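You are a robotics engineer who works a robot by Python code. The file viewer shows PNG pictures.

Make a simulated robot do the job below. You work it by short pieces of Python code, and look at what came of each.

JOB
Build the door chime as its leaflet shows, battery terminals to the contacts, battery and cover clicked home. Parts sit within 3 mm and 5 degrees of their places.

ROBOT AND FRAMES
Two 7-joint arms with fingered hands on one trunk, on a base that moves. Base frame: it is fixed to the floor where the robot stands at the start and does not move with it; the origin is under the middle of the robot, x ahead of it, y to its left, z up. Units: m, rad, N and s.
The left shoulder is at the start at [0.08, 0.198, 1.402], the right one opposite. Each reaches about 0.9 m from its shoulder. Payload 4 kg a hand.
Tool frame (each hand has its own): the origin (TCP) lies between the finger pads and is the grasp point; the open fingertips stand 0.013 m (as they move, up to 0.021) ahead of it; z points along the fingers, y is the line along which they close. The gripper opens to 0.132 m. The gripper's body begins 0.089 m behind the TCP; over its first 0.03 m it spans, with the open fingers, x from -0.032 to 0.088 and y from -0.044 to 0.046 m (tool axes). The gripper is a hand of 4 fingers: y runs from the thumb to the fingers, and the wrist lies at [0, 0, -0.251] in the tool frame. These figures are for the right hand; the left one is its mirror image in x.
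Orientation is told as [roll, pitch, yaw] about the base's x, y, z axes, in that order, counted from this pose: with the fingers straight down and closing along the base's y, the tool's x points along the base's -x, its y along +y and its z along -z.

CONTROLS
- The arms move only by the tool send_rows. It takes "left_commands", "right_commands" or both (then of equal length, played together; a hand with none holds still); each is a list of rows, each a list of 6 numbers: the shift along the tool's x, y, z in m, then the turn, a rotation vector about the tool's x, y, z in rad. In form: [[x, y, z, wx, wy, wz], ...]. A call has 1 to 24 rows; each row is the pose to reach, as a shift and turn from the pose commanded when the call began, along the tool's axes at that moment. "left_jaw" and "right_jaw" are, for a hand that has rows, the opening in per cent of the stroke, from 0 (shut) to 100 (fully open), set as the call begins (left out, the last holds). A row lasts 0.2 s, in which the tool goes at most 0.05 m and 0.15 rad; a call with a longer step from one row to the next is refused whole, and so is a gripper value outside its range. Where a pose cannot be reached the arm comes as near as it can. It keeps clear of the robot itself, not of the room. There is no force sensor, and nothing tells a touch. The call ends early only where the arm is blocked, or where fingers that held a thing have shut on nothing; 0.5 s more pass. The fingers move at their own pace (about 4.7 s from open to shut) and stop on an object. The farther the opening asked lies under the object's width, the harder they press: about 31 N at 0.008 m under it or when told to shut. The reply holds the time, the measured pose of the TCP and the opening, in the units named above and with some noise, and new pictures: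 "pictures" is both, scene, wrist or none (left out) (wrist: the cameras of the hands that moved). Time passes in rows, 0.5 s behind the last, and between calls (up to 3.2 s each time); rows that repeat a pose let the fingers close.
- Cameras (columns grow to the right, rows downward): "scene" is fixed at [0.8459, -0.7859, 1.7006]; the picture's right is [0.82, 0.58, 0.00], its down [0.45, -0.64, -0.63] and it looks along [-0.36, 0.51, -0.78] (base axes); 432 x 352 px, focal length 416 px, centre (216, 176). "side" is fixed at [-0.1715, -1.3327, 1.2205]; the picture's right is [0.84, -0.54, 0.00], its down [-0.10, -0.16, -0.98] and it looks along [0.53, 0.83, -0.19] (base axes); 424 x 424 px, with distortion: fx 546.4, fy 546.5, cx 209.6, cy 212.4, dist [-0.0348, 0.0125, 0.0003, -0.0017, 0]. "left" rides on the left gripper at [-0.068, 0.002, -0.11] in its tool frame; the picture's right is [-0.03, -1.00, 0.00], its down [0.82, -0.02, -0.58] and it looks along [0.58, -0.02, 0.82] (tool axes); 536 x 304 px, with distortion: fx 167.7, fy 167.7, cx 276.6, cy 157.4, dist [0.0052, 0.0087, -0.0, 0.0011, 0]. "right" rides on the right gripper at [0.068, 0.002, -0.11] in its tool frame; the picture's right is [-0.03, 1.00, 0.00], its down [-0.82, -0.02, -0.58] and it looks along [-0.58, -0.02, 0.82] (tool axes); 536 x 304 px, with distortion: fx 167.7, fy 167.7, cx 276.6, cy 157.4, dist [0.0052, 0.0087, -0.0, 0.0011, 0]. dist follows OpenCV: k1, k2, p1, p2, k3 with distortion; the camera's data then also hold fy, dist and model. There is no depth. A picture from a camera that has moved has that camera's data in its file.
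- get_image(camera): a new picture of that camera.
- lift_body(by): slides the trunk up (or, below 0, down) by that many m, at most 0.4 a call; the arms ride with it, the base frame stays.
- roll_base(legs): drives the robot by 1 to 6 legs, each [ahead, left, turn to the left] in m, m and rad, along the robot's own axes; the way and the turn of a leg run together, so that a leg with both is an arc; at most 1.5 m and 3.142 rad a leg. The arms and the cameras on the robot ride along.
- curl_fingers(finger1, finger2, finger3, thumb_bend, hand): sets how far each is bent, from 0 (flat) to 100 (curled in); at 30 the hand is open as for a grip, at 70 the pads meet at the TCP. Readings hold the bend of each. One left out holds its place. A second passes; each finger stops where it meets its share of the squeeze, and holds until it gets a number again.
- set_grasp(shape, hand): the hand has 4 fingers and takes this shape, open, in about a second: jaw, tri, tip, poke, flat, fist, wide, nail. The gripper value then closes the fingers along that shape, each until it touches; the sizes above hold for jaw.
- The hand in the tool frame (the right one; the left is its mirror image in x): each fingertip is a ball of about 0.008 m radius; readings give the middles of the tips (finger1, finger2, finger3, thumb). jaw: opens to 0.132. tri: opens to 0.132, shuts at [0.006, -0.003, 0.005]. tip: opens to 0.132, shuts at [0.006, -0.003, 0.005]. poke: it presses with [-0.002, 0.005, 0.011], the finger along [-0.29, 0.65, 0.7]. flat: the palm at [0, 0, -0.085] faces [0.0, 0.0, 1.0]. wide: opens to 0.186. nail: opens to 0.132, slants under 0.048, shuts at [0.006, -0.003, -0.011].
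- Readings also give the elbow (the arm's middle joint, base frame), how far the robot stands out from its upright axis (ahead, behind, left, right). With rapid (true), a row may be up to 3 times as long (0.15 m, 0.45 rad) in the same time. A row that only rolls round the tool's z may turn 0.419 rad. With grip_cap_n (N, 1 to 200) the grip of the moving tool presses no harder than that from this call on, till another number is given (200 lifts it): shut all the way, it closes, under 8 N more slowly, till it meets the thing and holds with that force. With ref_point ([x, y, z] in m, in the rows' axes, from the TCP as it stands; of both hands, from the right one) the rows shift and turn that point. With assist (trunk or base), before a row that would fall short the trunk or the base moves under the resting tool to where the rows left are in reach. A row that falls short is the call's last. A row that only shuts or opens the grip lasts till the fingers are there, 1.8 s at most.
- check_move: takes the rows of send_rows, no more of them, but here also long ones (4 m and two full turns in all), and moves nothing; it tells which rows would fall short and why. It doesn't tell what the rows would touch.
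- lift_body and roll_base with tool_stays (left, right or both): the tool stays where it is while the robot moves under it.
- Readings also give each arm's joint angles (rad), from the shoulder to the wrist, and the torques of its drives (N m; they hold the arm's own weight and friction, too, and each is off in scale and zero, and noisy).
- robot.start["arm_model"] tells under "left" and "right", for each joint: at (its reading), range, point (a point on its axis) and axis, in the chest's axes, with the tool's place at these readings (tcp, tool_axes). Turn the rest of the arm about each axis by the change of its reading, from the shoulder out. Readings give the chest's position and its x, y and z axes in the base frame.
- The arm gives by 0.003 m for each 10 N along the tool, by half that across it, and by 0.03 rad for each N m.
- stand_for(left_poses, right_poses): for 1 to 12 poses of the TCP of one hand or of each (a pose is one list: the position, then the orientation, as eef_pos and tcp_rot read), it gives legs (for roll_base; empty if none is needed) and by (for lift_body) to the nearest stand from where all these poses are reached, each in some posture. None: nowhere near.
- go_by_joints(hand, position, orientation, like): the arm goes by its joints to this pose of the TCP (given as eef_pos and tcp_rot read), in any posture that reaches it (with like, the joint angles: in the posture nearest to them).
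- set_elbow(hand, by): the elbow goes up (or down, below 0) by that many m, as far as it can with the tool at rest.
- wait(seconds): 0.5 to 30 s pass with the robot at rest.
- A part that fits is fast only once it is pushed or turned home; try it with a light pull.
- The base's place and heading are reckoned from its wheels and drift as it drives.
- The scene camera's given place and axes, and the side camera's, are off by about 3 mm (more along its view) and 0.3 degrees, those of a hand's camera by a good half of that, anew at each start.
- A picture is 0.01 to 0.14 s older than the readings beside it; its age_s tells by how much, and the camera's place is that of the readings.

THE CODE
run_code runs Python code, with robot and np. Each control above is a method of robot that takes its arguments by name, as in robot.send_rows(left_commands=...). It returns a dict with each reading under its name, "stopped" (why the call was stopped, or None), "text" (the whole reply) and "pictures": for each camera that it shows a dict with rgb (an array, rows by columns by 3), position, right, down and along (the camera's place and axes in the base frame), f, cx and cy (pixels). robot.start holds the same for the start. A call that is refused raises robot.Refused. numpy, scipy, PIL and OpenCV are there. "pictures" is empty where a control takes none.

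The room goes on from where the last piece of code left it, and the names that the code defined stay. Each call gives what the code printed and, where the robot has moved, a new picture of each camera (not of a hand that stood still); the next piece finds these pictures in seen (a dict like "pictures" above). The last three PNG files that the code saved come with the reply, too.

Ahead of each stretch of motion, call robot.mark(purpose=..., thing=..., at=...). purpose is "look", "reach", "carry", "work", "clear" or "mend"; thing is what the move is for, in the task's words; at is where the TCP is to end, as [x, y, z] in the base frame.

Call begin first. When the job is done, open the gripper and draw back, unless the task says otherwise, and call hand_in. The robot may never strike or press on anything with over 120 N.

Request:
begin()

```text
The code runs in /workdir/runs/start0.
clock: 0.0
left_eef_pos: [0.5551, -0.0504, 0.9854]
left_tcp_rot: [0.001, 0.002, 0.001]
left_gripper_width: 0.1319
left_shape: jaw
left_bend: [30.0, 30.0, 30.0, 30.0]
left_fingertips: [[-0.0182, 0.0741, 0.0051], [0.0176, 0.0741, 0.0049], [0.0178, -0.074, 0.0053], [-0.018, -0.0739, 0.0049]]
left_joint angles: [-0.483, 0.679, -0.017, 1.285, 2.131, 2.532, -2.098]
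left_joint torques: [2.13, 16.11, 10.3, 5.22, -0.27, 0.22, 0.26]
left_elbow: [0.2908, 0.0884, 1.1586]
right_eef_pos: [0.3197, -0.3304, 0.9862]
right_tcp_rot: [0.001, 0.0, -0.001]
right_gripper_width: 0.132
right_shape: jaw
right_bend: [30.0, 30.0, 30.0, 30.0]
right_fingertips: [[0.0182, 0.0745, 0.0055], [-0.0181, 0.0739, 0.0054], [-0.0183, -0.074, 0.0056], [0.018, -0.0742, 0.0052]]
right_joint angles: [0.511, -0.717, 1.082, 1.681, 1.906, 2.798, -0.176]
right_joint torques: [-0.11, 3.29, 9.66, 5.4, -0.05, -0.06, 0.05]
right_elbow: [0.0633, -0.1881, 1.1298]
trunk travel left (down, up): [-0.812, 0.028]
robot x, y, heading: [-0.0003, -0.0021, 0.003]
stands out: [0.65, 0.275, 0.288, 0.414]
chest position: [0.0021, -0.0011, 1.4032]
chest axes: [[1.0, 0.0, -0.0019], [0.0, 1.0, 0.001], [0.0019, -0.001, 1.0]]
at 0 s; pictures: scene, right, left, side
```

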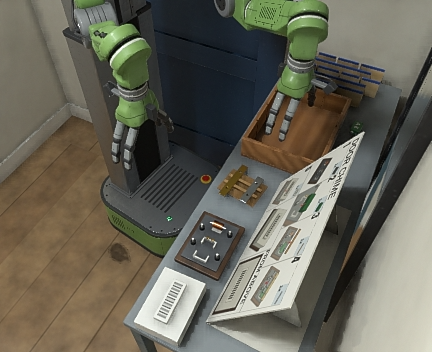

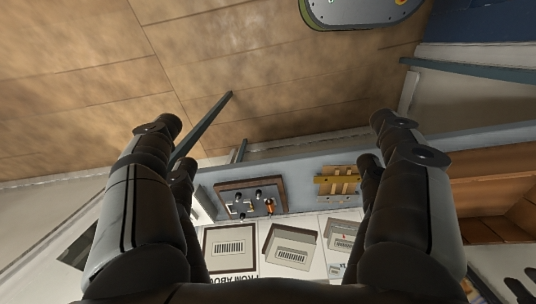

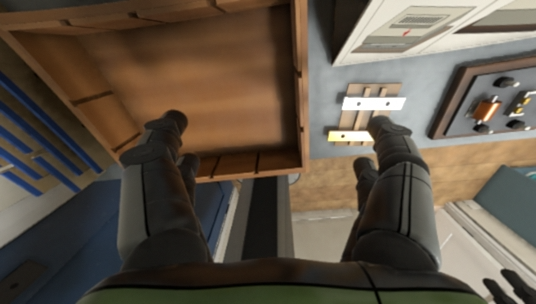

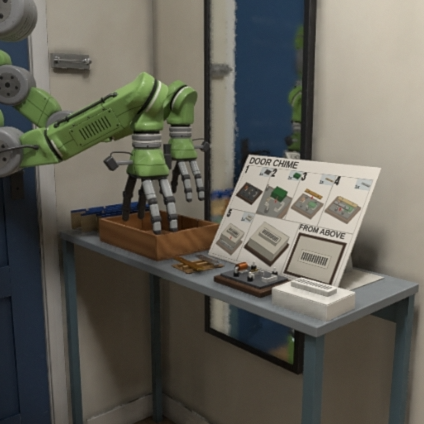

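```python
from PIL import Image
import cv2, json
print(robot.start.keys())
P=robot.start['pictures']
for k,v in P.items():
    print(k,{a:(b if a!='rgb' else b.shape) for a,b in v.items()})
def crop(img,box,s,name):
    im=Image.fromarray(np.asarray(img).astype(np.uint8)).crop(box)
    im=im.resize((int(im.width*s),int(im.height*s)),Image.BICUBIC); im.save(name)
crop(P['scene']['rgb'],(120,100,400,352),4,'a.png')
crop(P['side']['rgb'],(160,140,400,330),5,'b.png')
print(robot.start['arm_model'])
```

```text
dict_keys(['stopped', 'text', 'clock', 'left_eef_pos', 'left_tcp_rot', 'left_gripper_width', 'left_shape', 'left_bend', 'left_fingertips', 'left_joint angles', 'left_joint torques', 'left_elbow', 'right_eef_pos', 'right_tcp_rot', 'right_gripper_width', 'right_shape', 'right_bend', 'right_fingertips', 'right_joint angles', 'right_joint torques', 'right_elbow', 'trunk travel left (down, up)', 'robot x, y, heading', 'stands out', 'chest position', 'chest axes', 'pictures', 'arm_model'])
scene {'position': array([ 0.8459, -0.7859,  1.7006]), 'right': array([0.817 , 0.5766, 0.    ]), 'down': array([ 0.4501, -0.6377, -0.6251]), 'along': array([-0.3604,  0.5107, -0.7806]), 'f': 416.0, 'cx': 216.0, 'cy': 176.0, 'age_s': 0.024, 'rgb': (352, 432, 3)}
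right {'position': array([ 0.2492, -0.3312,  1.0957]), 'right': array([0.025 , 0.9997, 0.0014]), 'down': array([ 0.816 , -0.0213,  0.5777]), 'along': array([ 0.5776, -0.0134, -0.8162]), 'f': 167.7, 'cx': 276.6, 'cy': 157.4, 'fy': 167.7, 'dist': array([ 0.0052,  0.0087, -0.    ,  0.0011,  0.    ]), 'model': 'radial', 'age_s': 0.046, 'rgb': (304, 536, 3)}
left {'position': array([ 0.6222, -0.0497,  1.0959]), 'right': array([ 0.0268, -0.9997, -0.0027]), 'down': array([-0.815 , -0.0234,  0.579 ]), 'along': array([-0.579 , -0.0134, -0.8152]), 'f': 167.7, 'cx': 276.6, 'cy': 157.4, 'fy': 167.7, 'dist': array([ 0.0052,  0.0087, -0.    ,  0.0011,  0.    ]), 'model': 'radial', 'age_s': 0.048, 'rgb': (304, 536, 3)}
side {'position': array([-0.1715, -1.3327,  1.2205]), 'right': array([ 0.842 , -0.5394,  0.    ]), 'down': array([-0.104 , -0.1624, -0.9812]), 'along': array([ 0.5293,  0.8262, -0.1929]), 'f': 546.4, 'cx': 209.6, 'cy': 212.4, 'fy': 546.5, 'dist': array([-0.0348,  0.0125,  0.0003, -0.0017,  0.    ]), 'model': 'radial', 'age_s': 0.03, 'rgb': (424, 424, 3)}
{'left': {'at': [-0.48363, 0.67823, -0.01798, 1.28509, 2.13087, 2.53317, -2.09736], 'range': [[-1.8675, 1.8675], [-1.15192, 2.16421], [-0.45379, 1.65806], [0.03491, 2.56563], [-2.86234, 2.86234], [-2.86234, 2.86234], [-3.00197, 3.00197]], 'point': [[0.0771, 0.199, 0.1001], [0.0773, 0.1989, 0.0001], [0.1709, 0.1498, -0.1304], [0.2875, 0.0885, -0.2407], [0.3796, 0.0401, -0.2383], [0.5504, -0.0496, -0.162], [0.5506, -0.0497, -0.232]], 'axis': [[-0.0019, 0.001, 1.0], [-0.465, -0.8853, 0.0], [-0.465, -0.8853, 0.0], [-0.465, -0.8853, 0.0], [-0.8232, 0.4324, -0.3678], [-0.4367, 0.7491, 0.4982], [-0.0028, 0.001, 1.0]], 'slides': [False, False, False, False, False, False, False], 'tcp': [0.5511, -0.0498, -0.4133], 'tool_axes': [[-1.0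, -0.0001, -0.0028], [-0.0001, 1.0, -0.001], [0.0028, -0.001, -1.0]]}, 'right': {'at': [0.51208, -0.71716, 1.08176, 1.68058, 1.90607, 2.79741, -0.17698], 'range': [[-1.8675, 1.8675], [-1.15192, 2.16421], [-0.45379, 1.65806], [0.03491, 2.56563], [-2.86234, 2.86234], [-2.86234, 2.86234], [-3.00197, 3.00197]], 'point': [[0.0771, -0.1961, 0.1005], [0.0773, -0.1962, 0.0005], [-0.0187, -0.1422, -0.1263], [0.0632, -0.1882, -0.2702], [0.1532, -0.2388, -0.2574], [0.3139, -0.3291, -0.1622], [0.3142, -0.3292, -0.2322]], 'axis': [[0.0019, -0.001, -1.0], [-0.4899, -0.8718, -0.0001], [-0.4899, -0.8718, -0.0001], [-0.4899, -0.8718, -0.0001], [0.7746, -0.4354, 0.4587], [0.854, -0.1531, -0.4972], [0.0033, -0.001, -1.0]], 'slides': [False, False, False, False, False, False, False], 'tcp': [0.3148, -0.3294, -0.4136], 'tool_axes': [[-1.0, 0.0002, -0.0033], [0.0002, 1.0, -0.001], [0.0033, -0.001, -1.0]]}}
at 0 s; pictures: a.png, b.png
```

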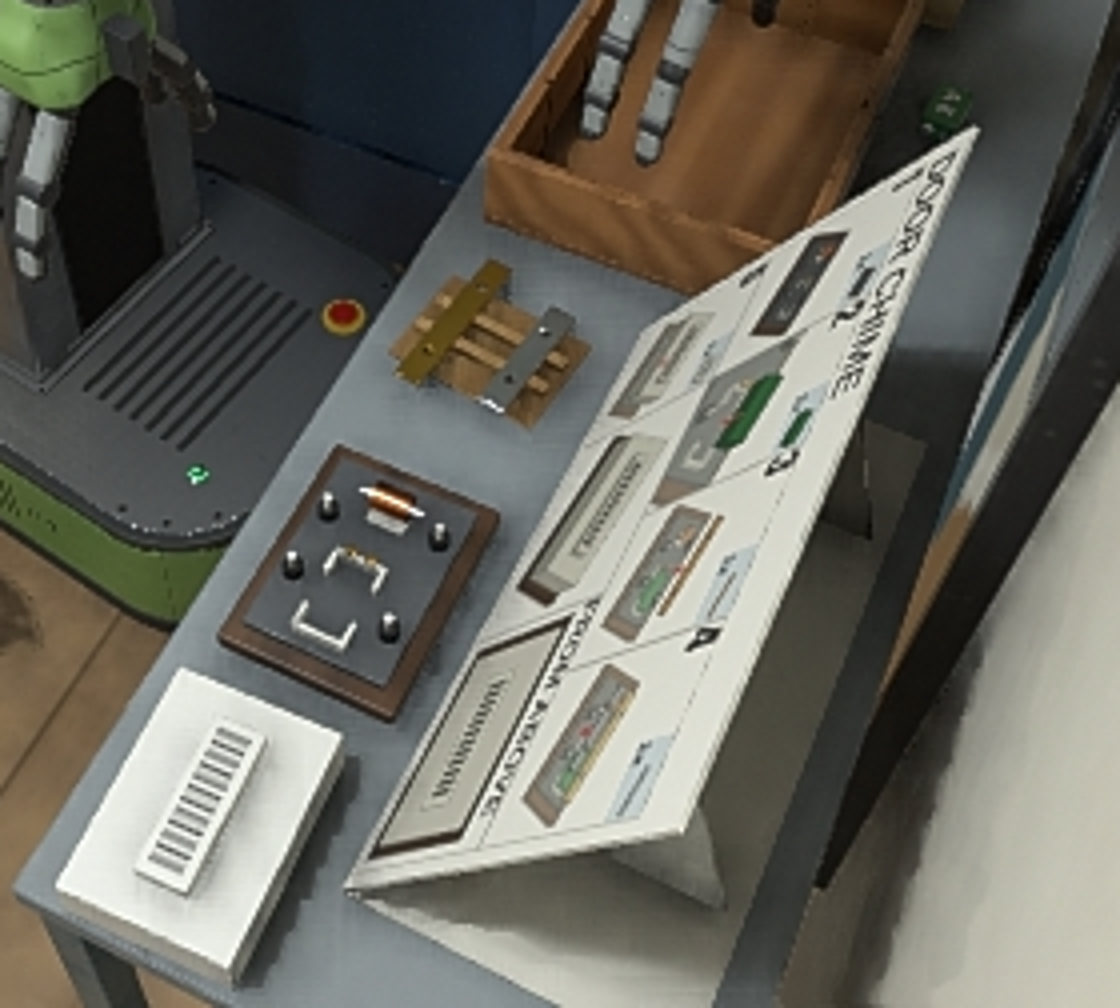

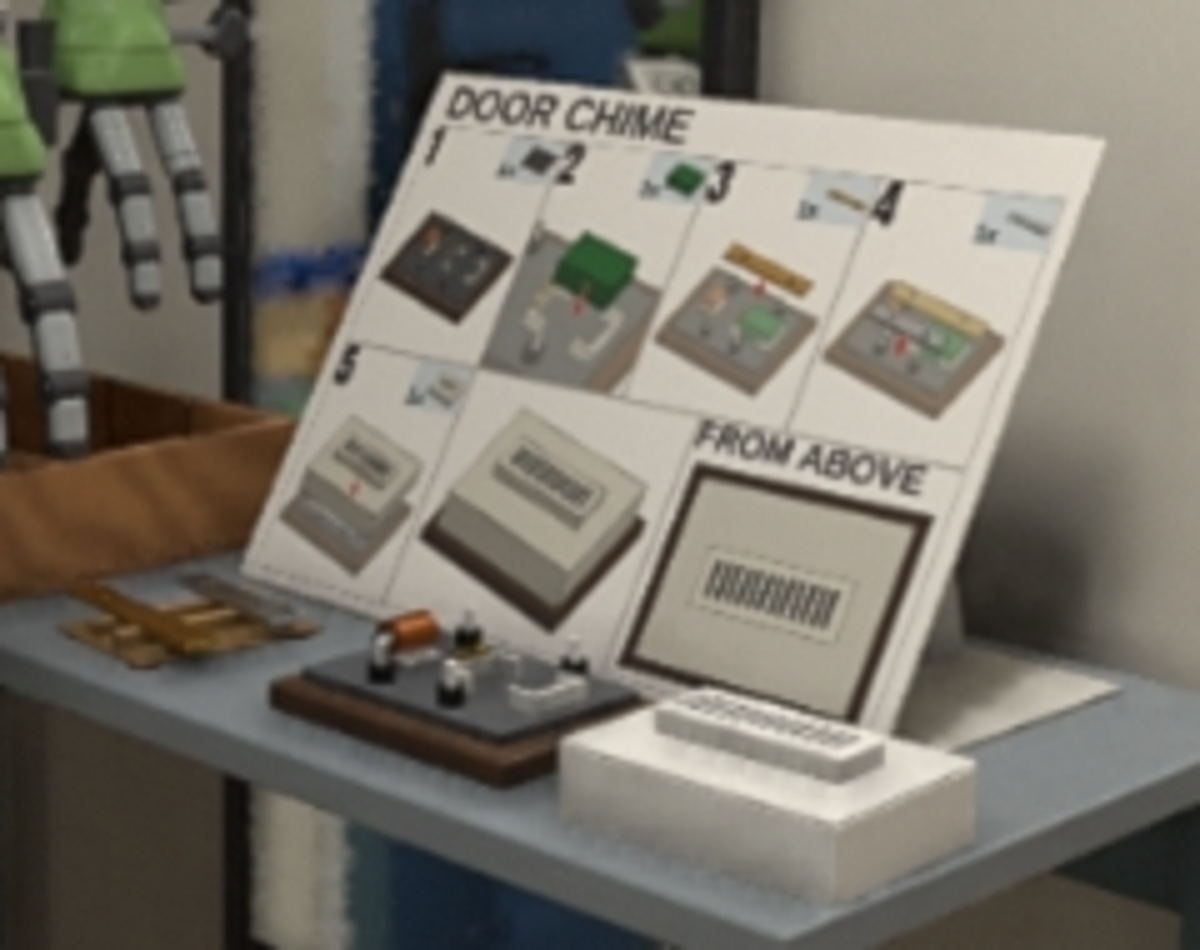

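```python
def avg(cam,n=8):
    ims=[];
    for i in range(n):
        r=robot.get_image(camera=cam)
        p=r['pictures'][cam]; ims.append(p['rgb'].astype(float))
    p=dict(p); p['rgb']=np.mean(ims,0); p['std']=np.std(ims,0).mean()
    return p
A={c:avg(c,10) for c in ['scene','side','left','right']}
print({c:A[c]['std'] for c in A})
print(robot.get_image(camera='scene')['text'])
crop(A['scene']['rgb'],(290,40,410,160),8,'a.png')
crop(A['side']['rgb'],(50,190,250,300),6,'b.png')
crop(A['left']['rgb'],(0,0,536,304),3,'c.png')
```

```text
{'scene': np.float64(0.7062366438658602), 'side': np.float64(0.7207570560599375), 'left': np.float64(3.799193679925048), 'right': np.float64(1.377748114465177)}
taken
at 0 s; pictures: a.png, b.png, c.png
```

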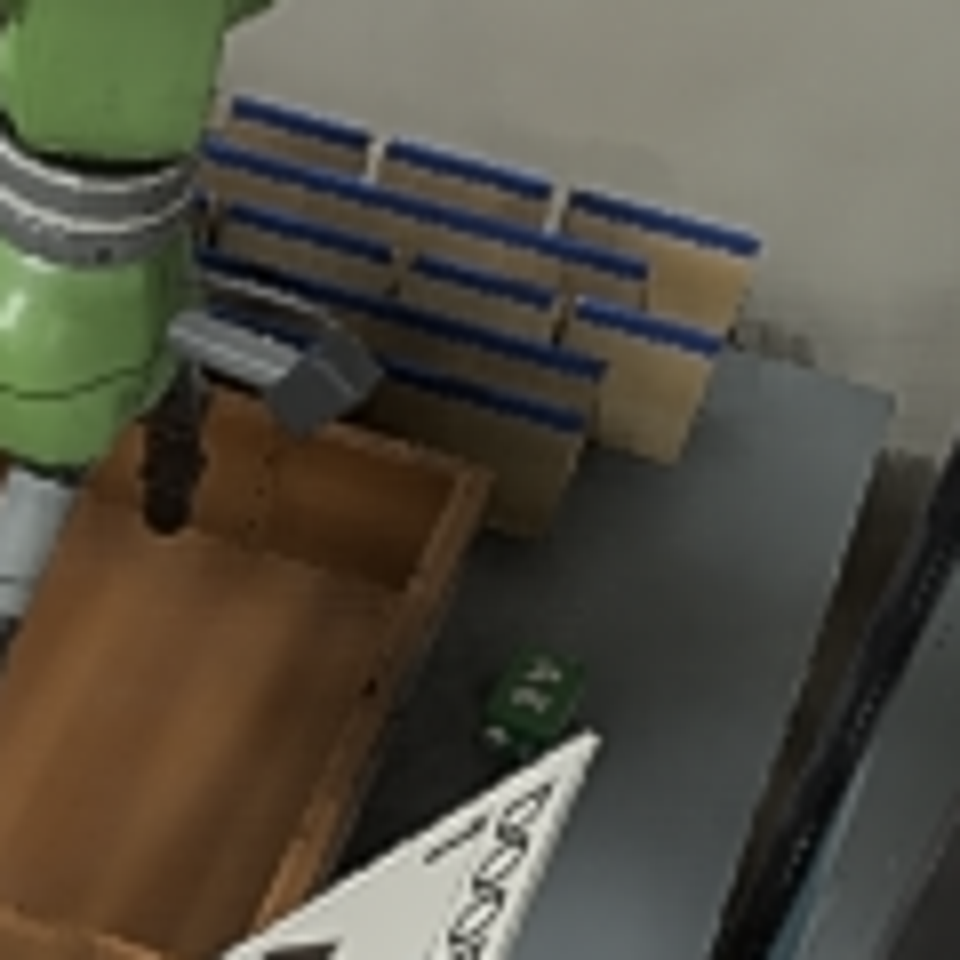

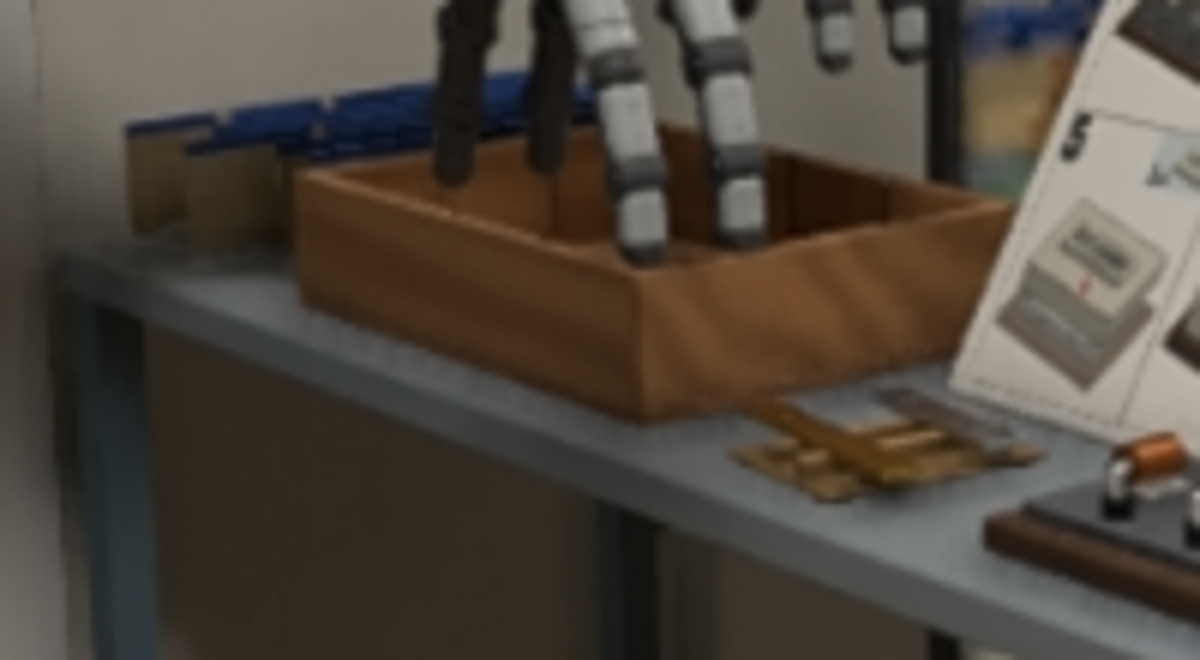

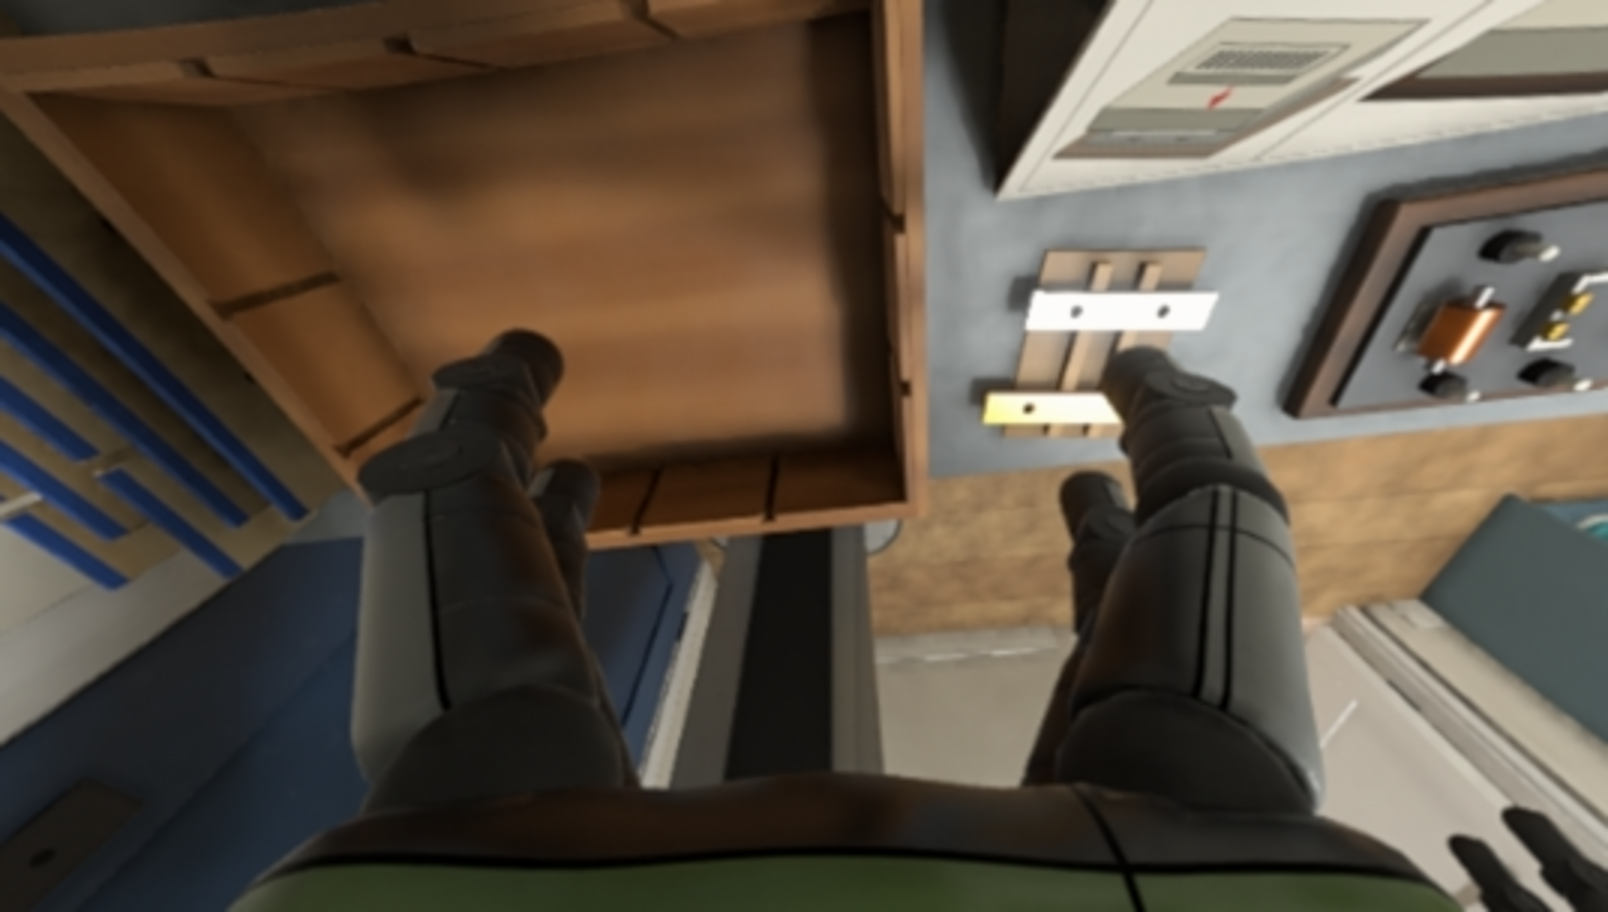

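```python
from scipy.spatial.transform import Rotation as Rot
from PIL import ImageDraw
def K(p): return np.array([[p['f'],0,p['cx']],[0,p.get('fy',p['f']),p['cy']],[0,0,1.]])
def D(p): return np.array(p.get('dist',np.zeros(5)),float)
def CR(p):
    M=np.array([p['right'],p['down'],p['along']],float); u,s,vt=np.linalg.svd(M); return u@vt
def ray(p,uv):
    n=cv2.undistortPoints(np.array([[uv]],float),K(p),D(p))[0,0]
    d=CR(p).T@np.array([n[0],n[1],1.]); return np.array(p['position'],float),d/np.linalg.norm(d)
def onz(p,uv,z):
    o,d=ray(p,uv); return o+d*(z-o[2])/d[2]
def proj(p,X):
    X=np.atleast_2d(np.array(X,float)); c=(X-np.array(p['position']))@CR(p).T
    return cv2.projectPoints(c,np.zeros(3),np.zeros(3),K(p),D(p))[0][:,0]
def tri(*obs):
    Am=np.zeros((3,3));b=np.zeros(3);rs=[]
    for p,uv in obs:
        o,d=ray(p,uv);M=np.eye(3)-np.outer(d,d);Am+=M;b+=M@o;rs.append((o,M))
    X=np.linalg.solve(Am,b); return X.round(4),[round(float(np.linalg.norm(M@(X-o))),4) for o,M in rs]
def zoom(p,box,s,name,step=10,pts=None,gam=1.0,lines=None):
    img=255*(np.clip(np.asarray(p['rgb']),0,255)/255)**gam
    im=Image.fromarray(img.astype(np.uint8)).crop(box)
    im=im.resize((int(im.width*s),int(im.height*s)),Image.BICUBIC); d=ImageDraw.Draw(im)
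    f=lambda u,v:((u-box[0]+.5)*s,(v-box[1]+.5)*s)
    for u in range(-(-box[0]//step)*step,box[2],step):
        x,_=f(u,0); d.line([(x,0),(x,8)],fill='yellow'); d.text((x+2,8),str(u),fill='yellow')
        for v in range(-(-box[1]//step)*step,box[3],step):
            x,y=f(u,v); d.rectangle([x-.5,y-.5,x+.5,y+.5],fill='cyan')
    for v in range(-(-box[1]//step)*step,box[3],step):
        _,y=f(0,v); d.line([(0,y),(8,y)],fill='yellow'); d.text((10,y-5),str(v),fill='yellow')
    if pts is not None:
        for u,v in proj(p,pts):
            x,y=f(u,v); d.line([(x-4,y),(x+4,y)],fill='red'); d.line([(x,y-4),(x,y+4)],fill='red')
    if lines is not None:
        for L in lines:
            d.line([f(u,v) for u,v in proj(p,L)],fill='magenta')
    im.save(name)
zoom(A['scene'],(165,155,285,285),9,'a.png')
zoom(A['side'],(165,245,305,305),10,'b.png')
zoom(A['left'],(315,50,536,150),7,'c.png')
```

```text
at 0 s; pictures: a.png, b.png, c.png
```

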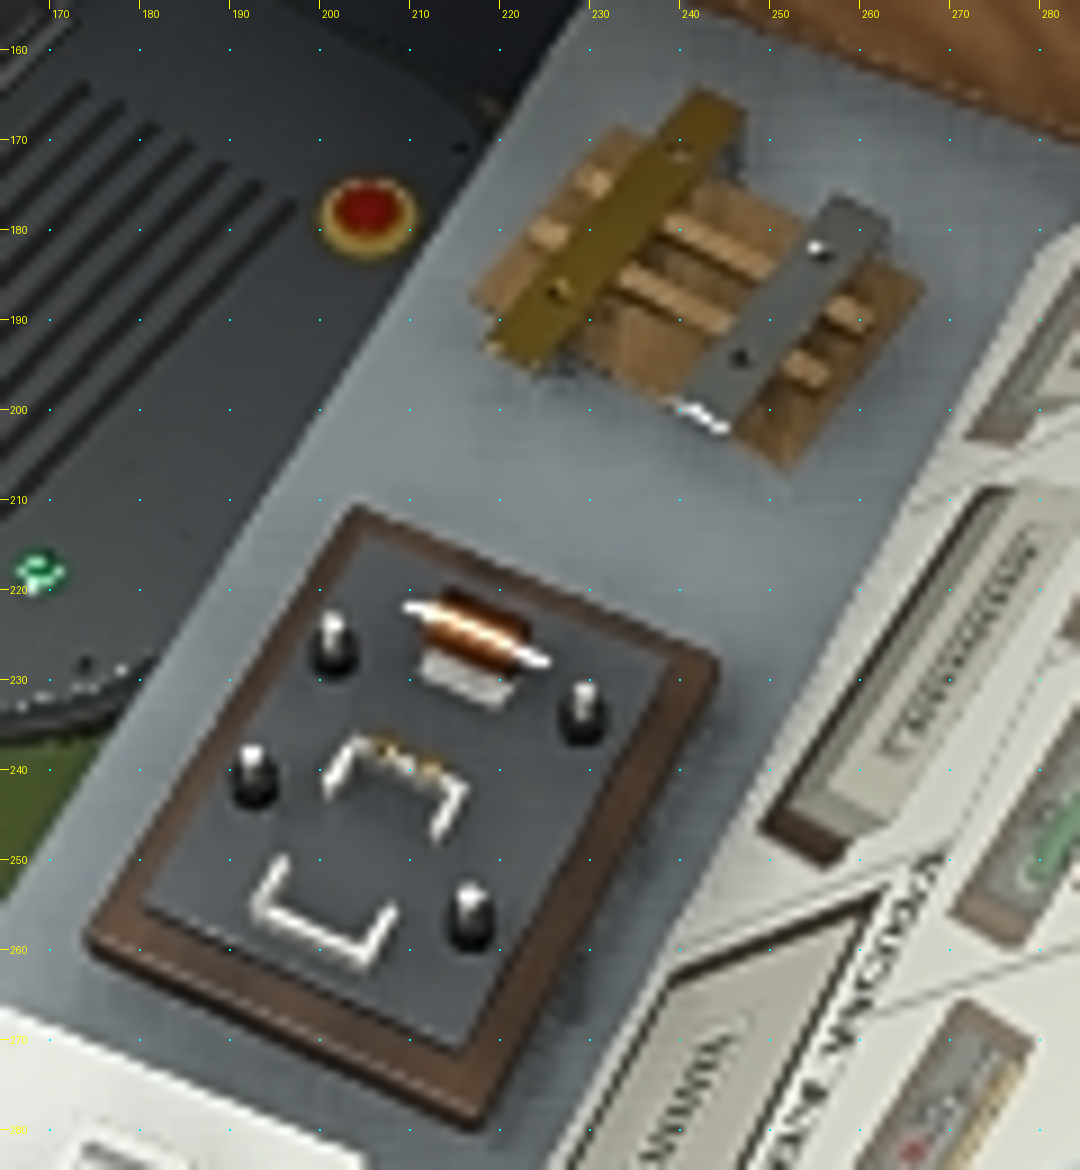

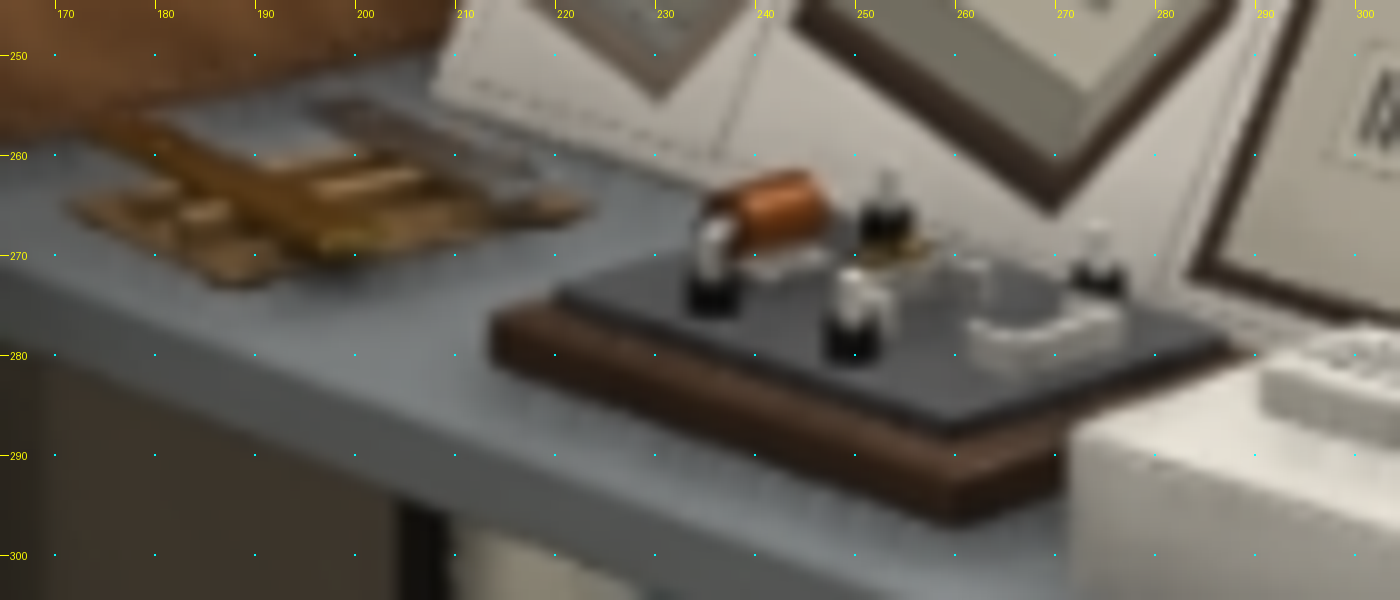

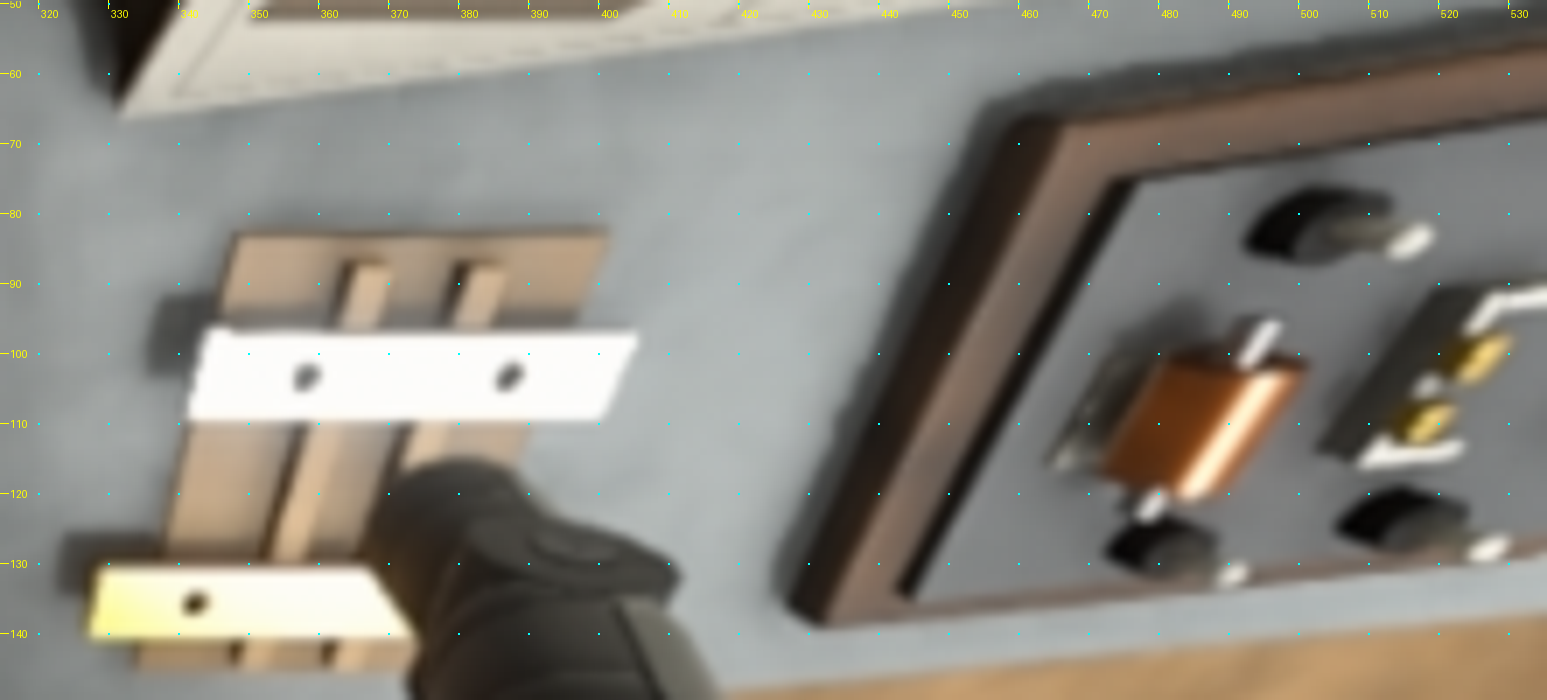

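```python
S,Sd,Lc,Rc=A['scene'],A['side'],A['left'],A['right']
print('pin near-left',tri((S,(201.4,223.5)),(Sd,(235.8,267.3)),(Lc,(490.6,131.6))))
print('pin near-right',tri((S,(192.4,238.2)),(Sd,(249.7,271.8)),(Lc,(527,128))))
print('pin far-left',tri((S,(229.4,231.2)),(Sd,(253.2,262)),(Lc,(516,84))))
print('pin far-right',tri((S,(216.8,253.6)),(Sd,(274.3,267))))
print('wood NL',tri((S,(204,210.6)),(Sd,(213.5,276)),(Lc,(432,139))))
print('wood FL',tri((S,(244.6,227.7)),(Lc,(466.5,67))))
print('wood NR',tri((S,(173.6,258)),(Sd,(260,292.5))))
print('plate NL',tri((S,(205.3,214.5)),(Sd,(220,273.3)),(Lc,(445,135.5))))
print('plate NR',tri((S,(180.4,254.6)),(Sd,(259.3,287))))
print('steel h1',tri((S,(255.6,182.4)),(Lc,(358.3,103.3))))
print('steel h2',tri((S,(246.6,194.2)),(Lc,(387.3,103.3))))
print('brass h1',tri((S,(240,171.6)),(Lc,(342.4,135.6))))
print('rack FR',tri((S,(252,207)),(Lc,(401.3,82.5)),(Sd,(223.5,265))))
print('leaflet BL',tri((Lc,(331.5,66.5)),(Sd,(207.8,254.3))))
zoom(A['scene'],(120,255,240,352),9,'a.png')
zoom(A['side'],(260,265,380,345),9,'b.png')
zoom(A['right'],(180,150,380,300),6,'c.png')
```

```text
pin near-left (array([ 0.5129, -0.3733,  0.8621]), [0.0015, 0.0016, 0.0013])
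pin near-right (array([ 0.5192, -0.417 ,  0.8618]), [0.0017, 0.0018, 0.0015])
pin far-left (array([ 0.5779, -0.3525,  0.8602]), [0.001, 0.0006, 0.0007])
pin far-right (array([ 0.5884, -0.4181,  0.8629]), [0.0011, 0.0011])
wood NL (array([ 0.4844, -0.3255,  0.8343]), [0.0014, 0.0012, 0.0012])
wood FL (array([ 0.5938, -0.3088,  0.8314]), [0.0006, 0.0006])
wood NR (array([ 0.5054, -0.4729,  0.8351]), [0.0007, 0.0007])
plate NL (array([ 0.4956, -0.3359,  0.841 ]), [0.0024, 0.0017, 0.0018])
plate NR (array([ 0.5148, -0.4589,  0.8412]), [0.0012, 0.0012])
steel h1 (array([ 0.5436, -0.1772,  0.8352]), [0.0004, 0.0004])
steel h2 (array([ 0.5443, -0.2223,  0.8338]), [0.0005, 0.0005])
brass h1 (array([ 0.4876, -0.1679,  0.833 ]), [0.0017, 0.0017])
rack FR (array([ 0.5723, -0.2385,  0.8233]), [0.003, 0.0013, 0.0026])
leaflet BL (array([ 0.5922, -0.1288,  0.8249]), [0.0015, 0.0015])
at 0 s; pictures: a.png, b.png, c.png
```

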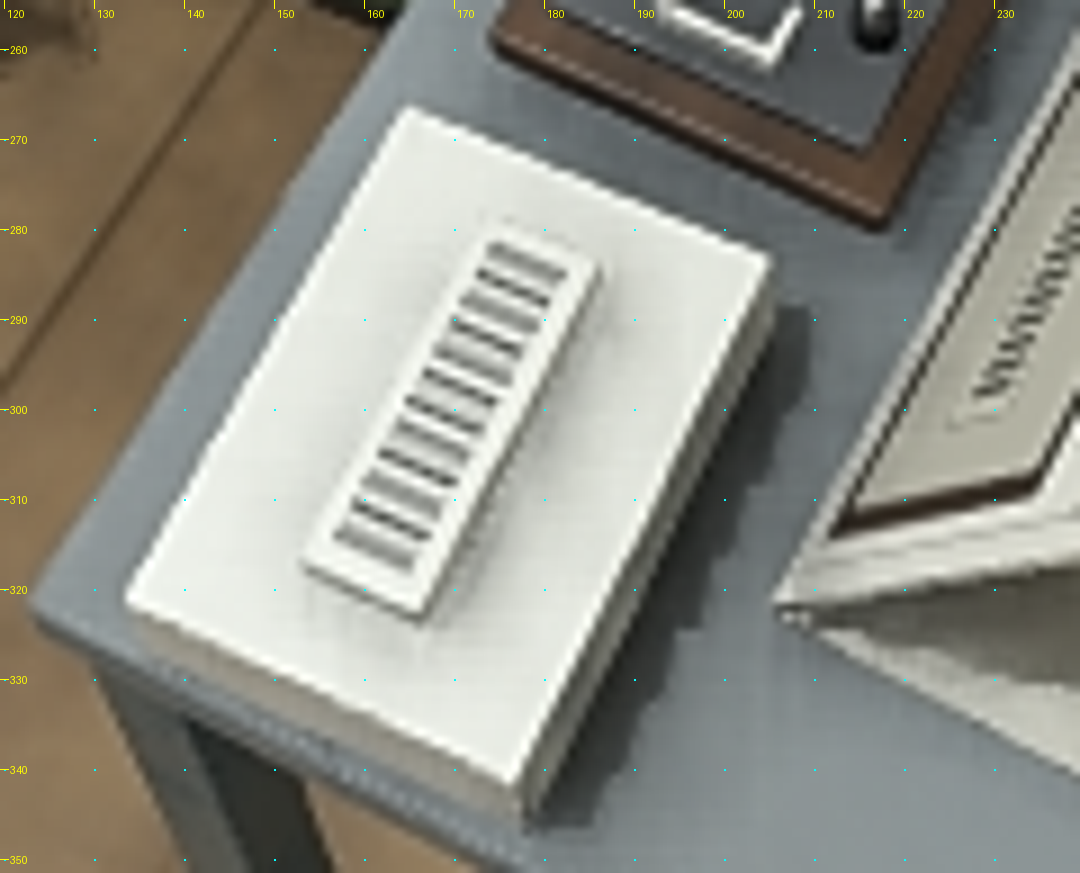

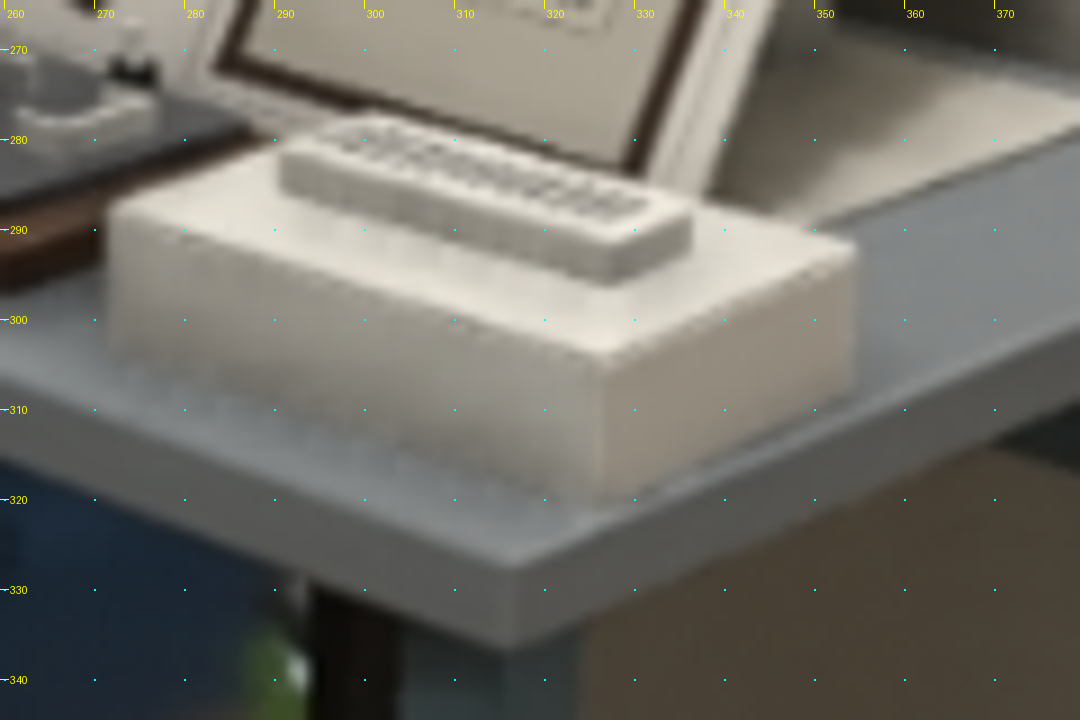

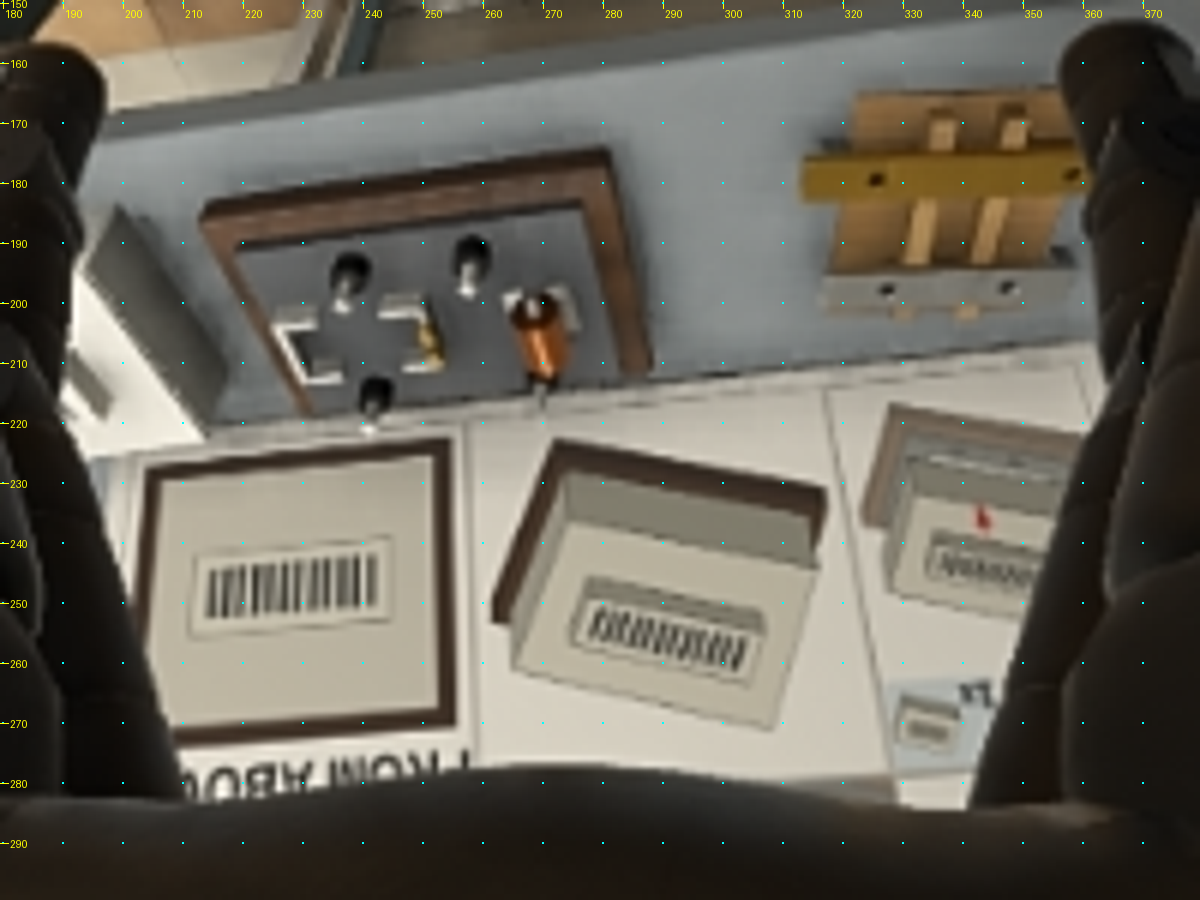

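```python
print('cover NL top',tri((S,(164.7,266)),(Sd,(271.3,288))))
print('cover NR top',tri((S,(133,321.2)),(Sd,(326.5,304.5))))
print('cover FR top',tri((S,(176.6,342)),(Sd,(354.8,291.8))))
print('cover FR bot',tri((S,(177.5,346.5)),(Sd,(354.5,308))))
print('grille NR top',tri((S,(153,317)),(Sd,(327.5,291.3))))
print('grille FR top',tri((S,(166,323)),(Sd,(336.5,287.8))))
print('table NR',tri((S,(122.5,321.5)),(Sd,(316,327.5))))
print('leaflet TL',tri((S,(364.6,131.3)),(Sd,(248.5,154))))
print('leaflet TR',tri((S,(290.7,307.5)),(Sd,(381,167.3))))
print('leaflet BR',onz(S,(205.5,321.3),0.824))
print('tray NR top',tri((S,(241.3,138.5)),(Sd,(156.3,235.5))))
print('tray FL top',onz(S,(351.3,98),0.885), 'battery',onz(S,(356.7,125.5),0.838))
print('brass',tri((S,(226.3,186.7)),(Rc,(325.7,179.4))),tri((S,(240,171.6)),(Rc,(358.3,178.8)),(Lc,(342.4,135.6))))
zoom(A['scene'],(340,110,375,145),28,'a.png',step=5,gam=0.6)
zoom(A['side'],(230,160,380,235),9,'b.png',step=20)
zoom(A['scene'],(265,150,350,270),9,'c.png',step=20)
```

```text
cover NL top (array([ 0.5087, -0.5061,  0.8538]), [0.001, 0.001])
cover NR top (array([ 0.5347, -0.6382,  0.8546]), [0.0014, 0.0014])
cover FR top (array([ 0.6326, -0.6187,  0.8548]), [0.002, 0.002])
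cover FR bot (array([ 0.6321, -0.6191,  0.8214]), [0.0008, 0.0008])
grille NR top (array([ 0.5655, -0.6098,  0.866 ]), [0.0022, 0.0022])
grille FR top (array([ 0.595 , -0.6043,  0.8661]), [0.0019, 0.0019])
table NR (array([ 0.5035, -0.6451,  0.8185]), [0.0015, 0.0015])
leaflet TL (array([ 0.744 , -0.1071,  1.0856]), [0.0016, 0.0016])
leaflet TR (array([ 0.8   , -0.5249,  1.0853]), [0.0015, 0.0015])
leaflet BR [ 0.64947371 -0.54596647  0.824     ]
tray NR top (array([ 0.4513, -0.1091,  0.8903]), [0.0017, 0.0017])
tray FL top [0.62571574 0.21960862 0.885     ] battery [0.67608678 0.17275111 0.838     ]
brass (array([ 0.4901, -0.2351,  0.838 ]), [0.0001, 0.0001]) (array([ 0.4894, -0.1681,  0.8362]), [0.0024, 0.0017, 0.0024])
at 0 s; pictures: a.png, b.png, c.png
```

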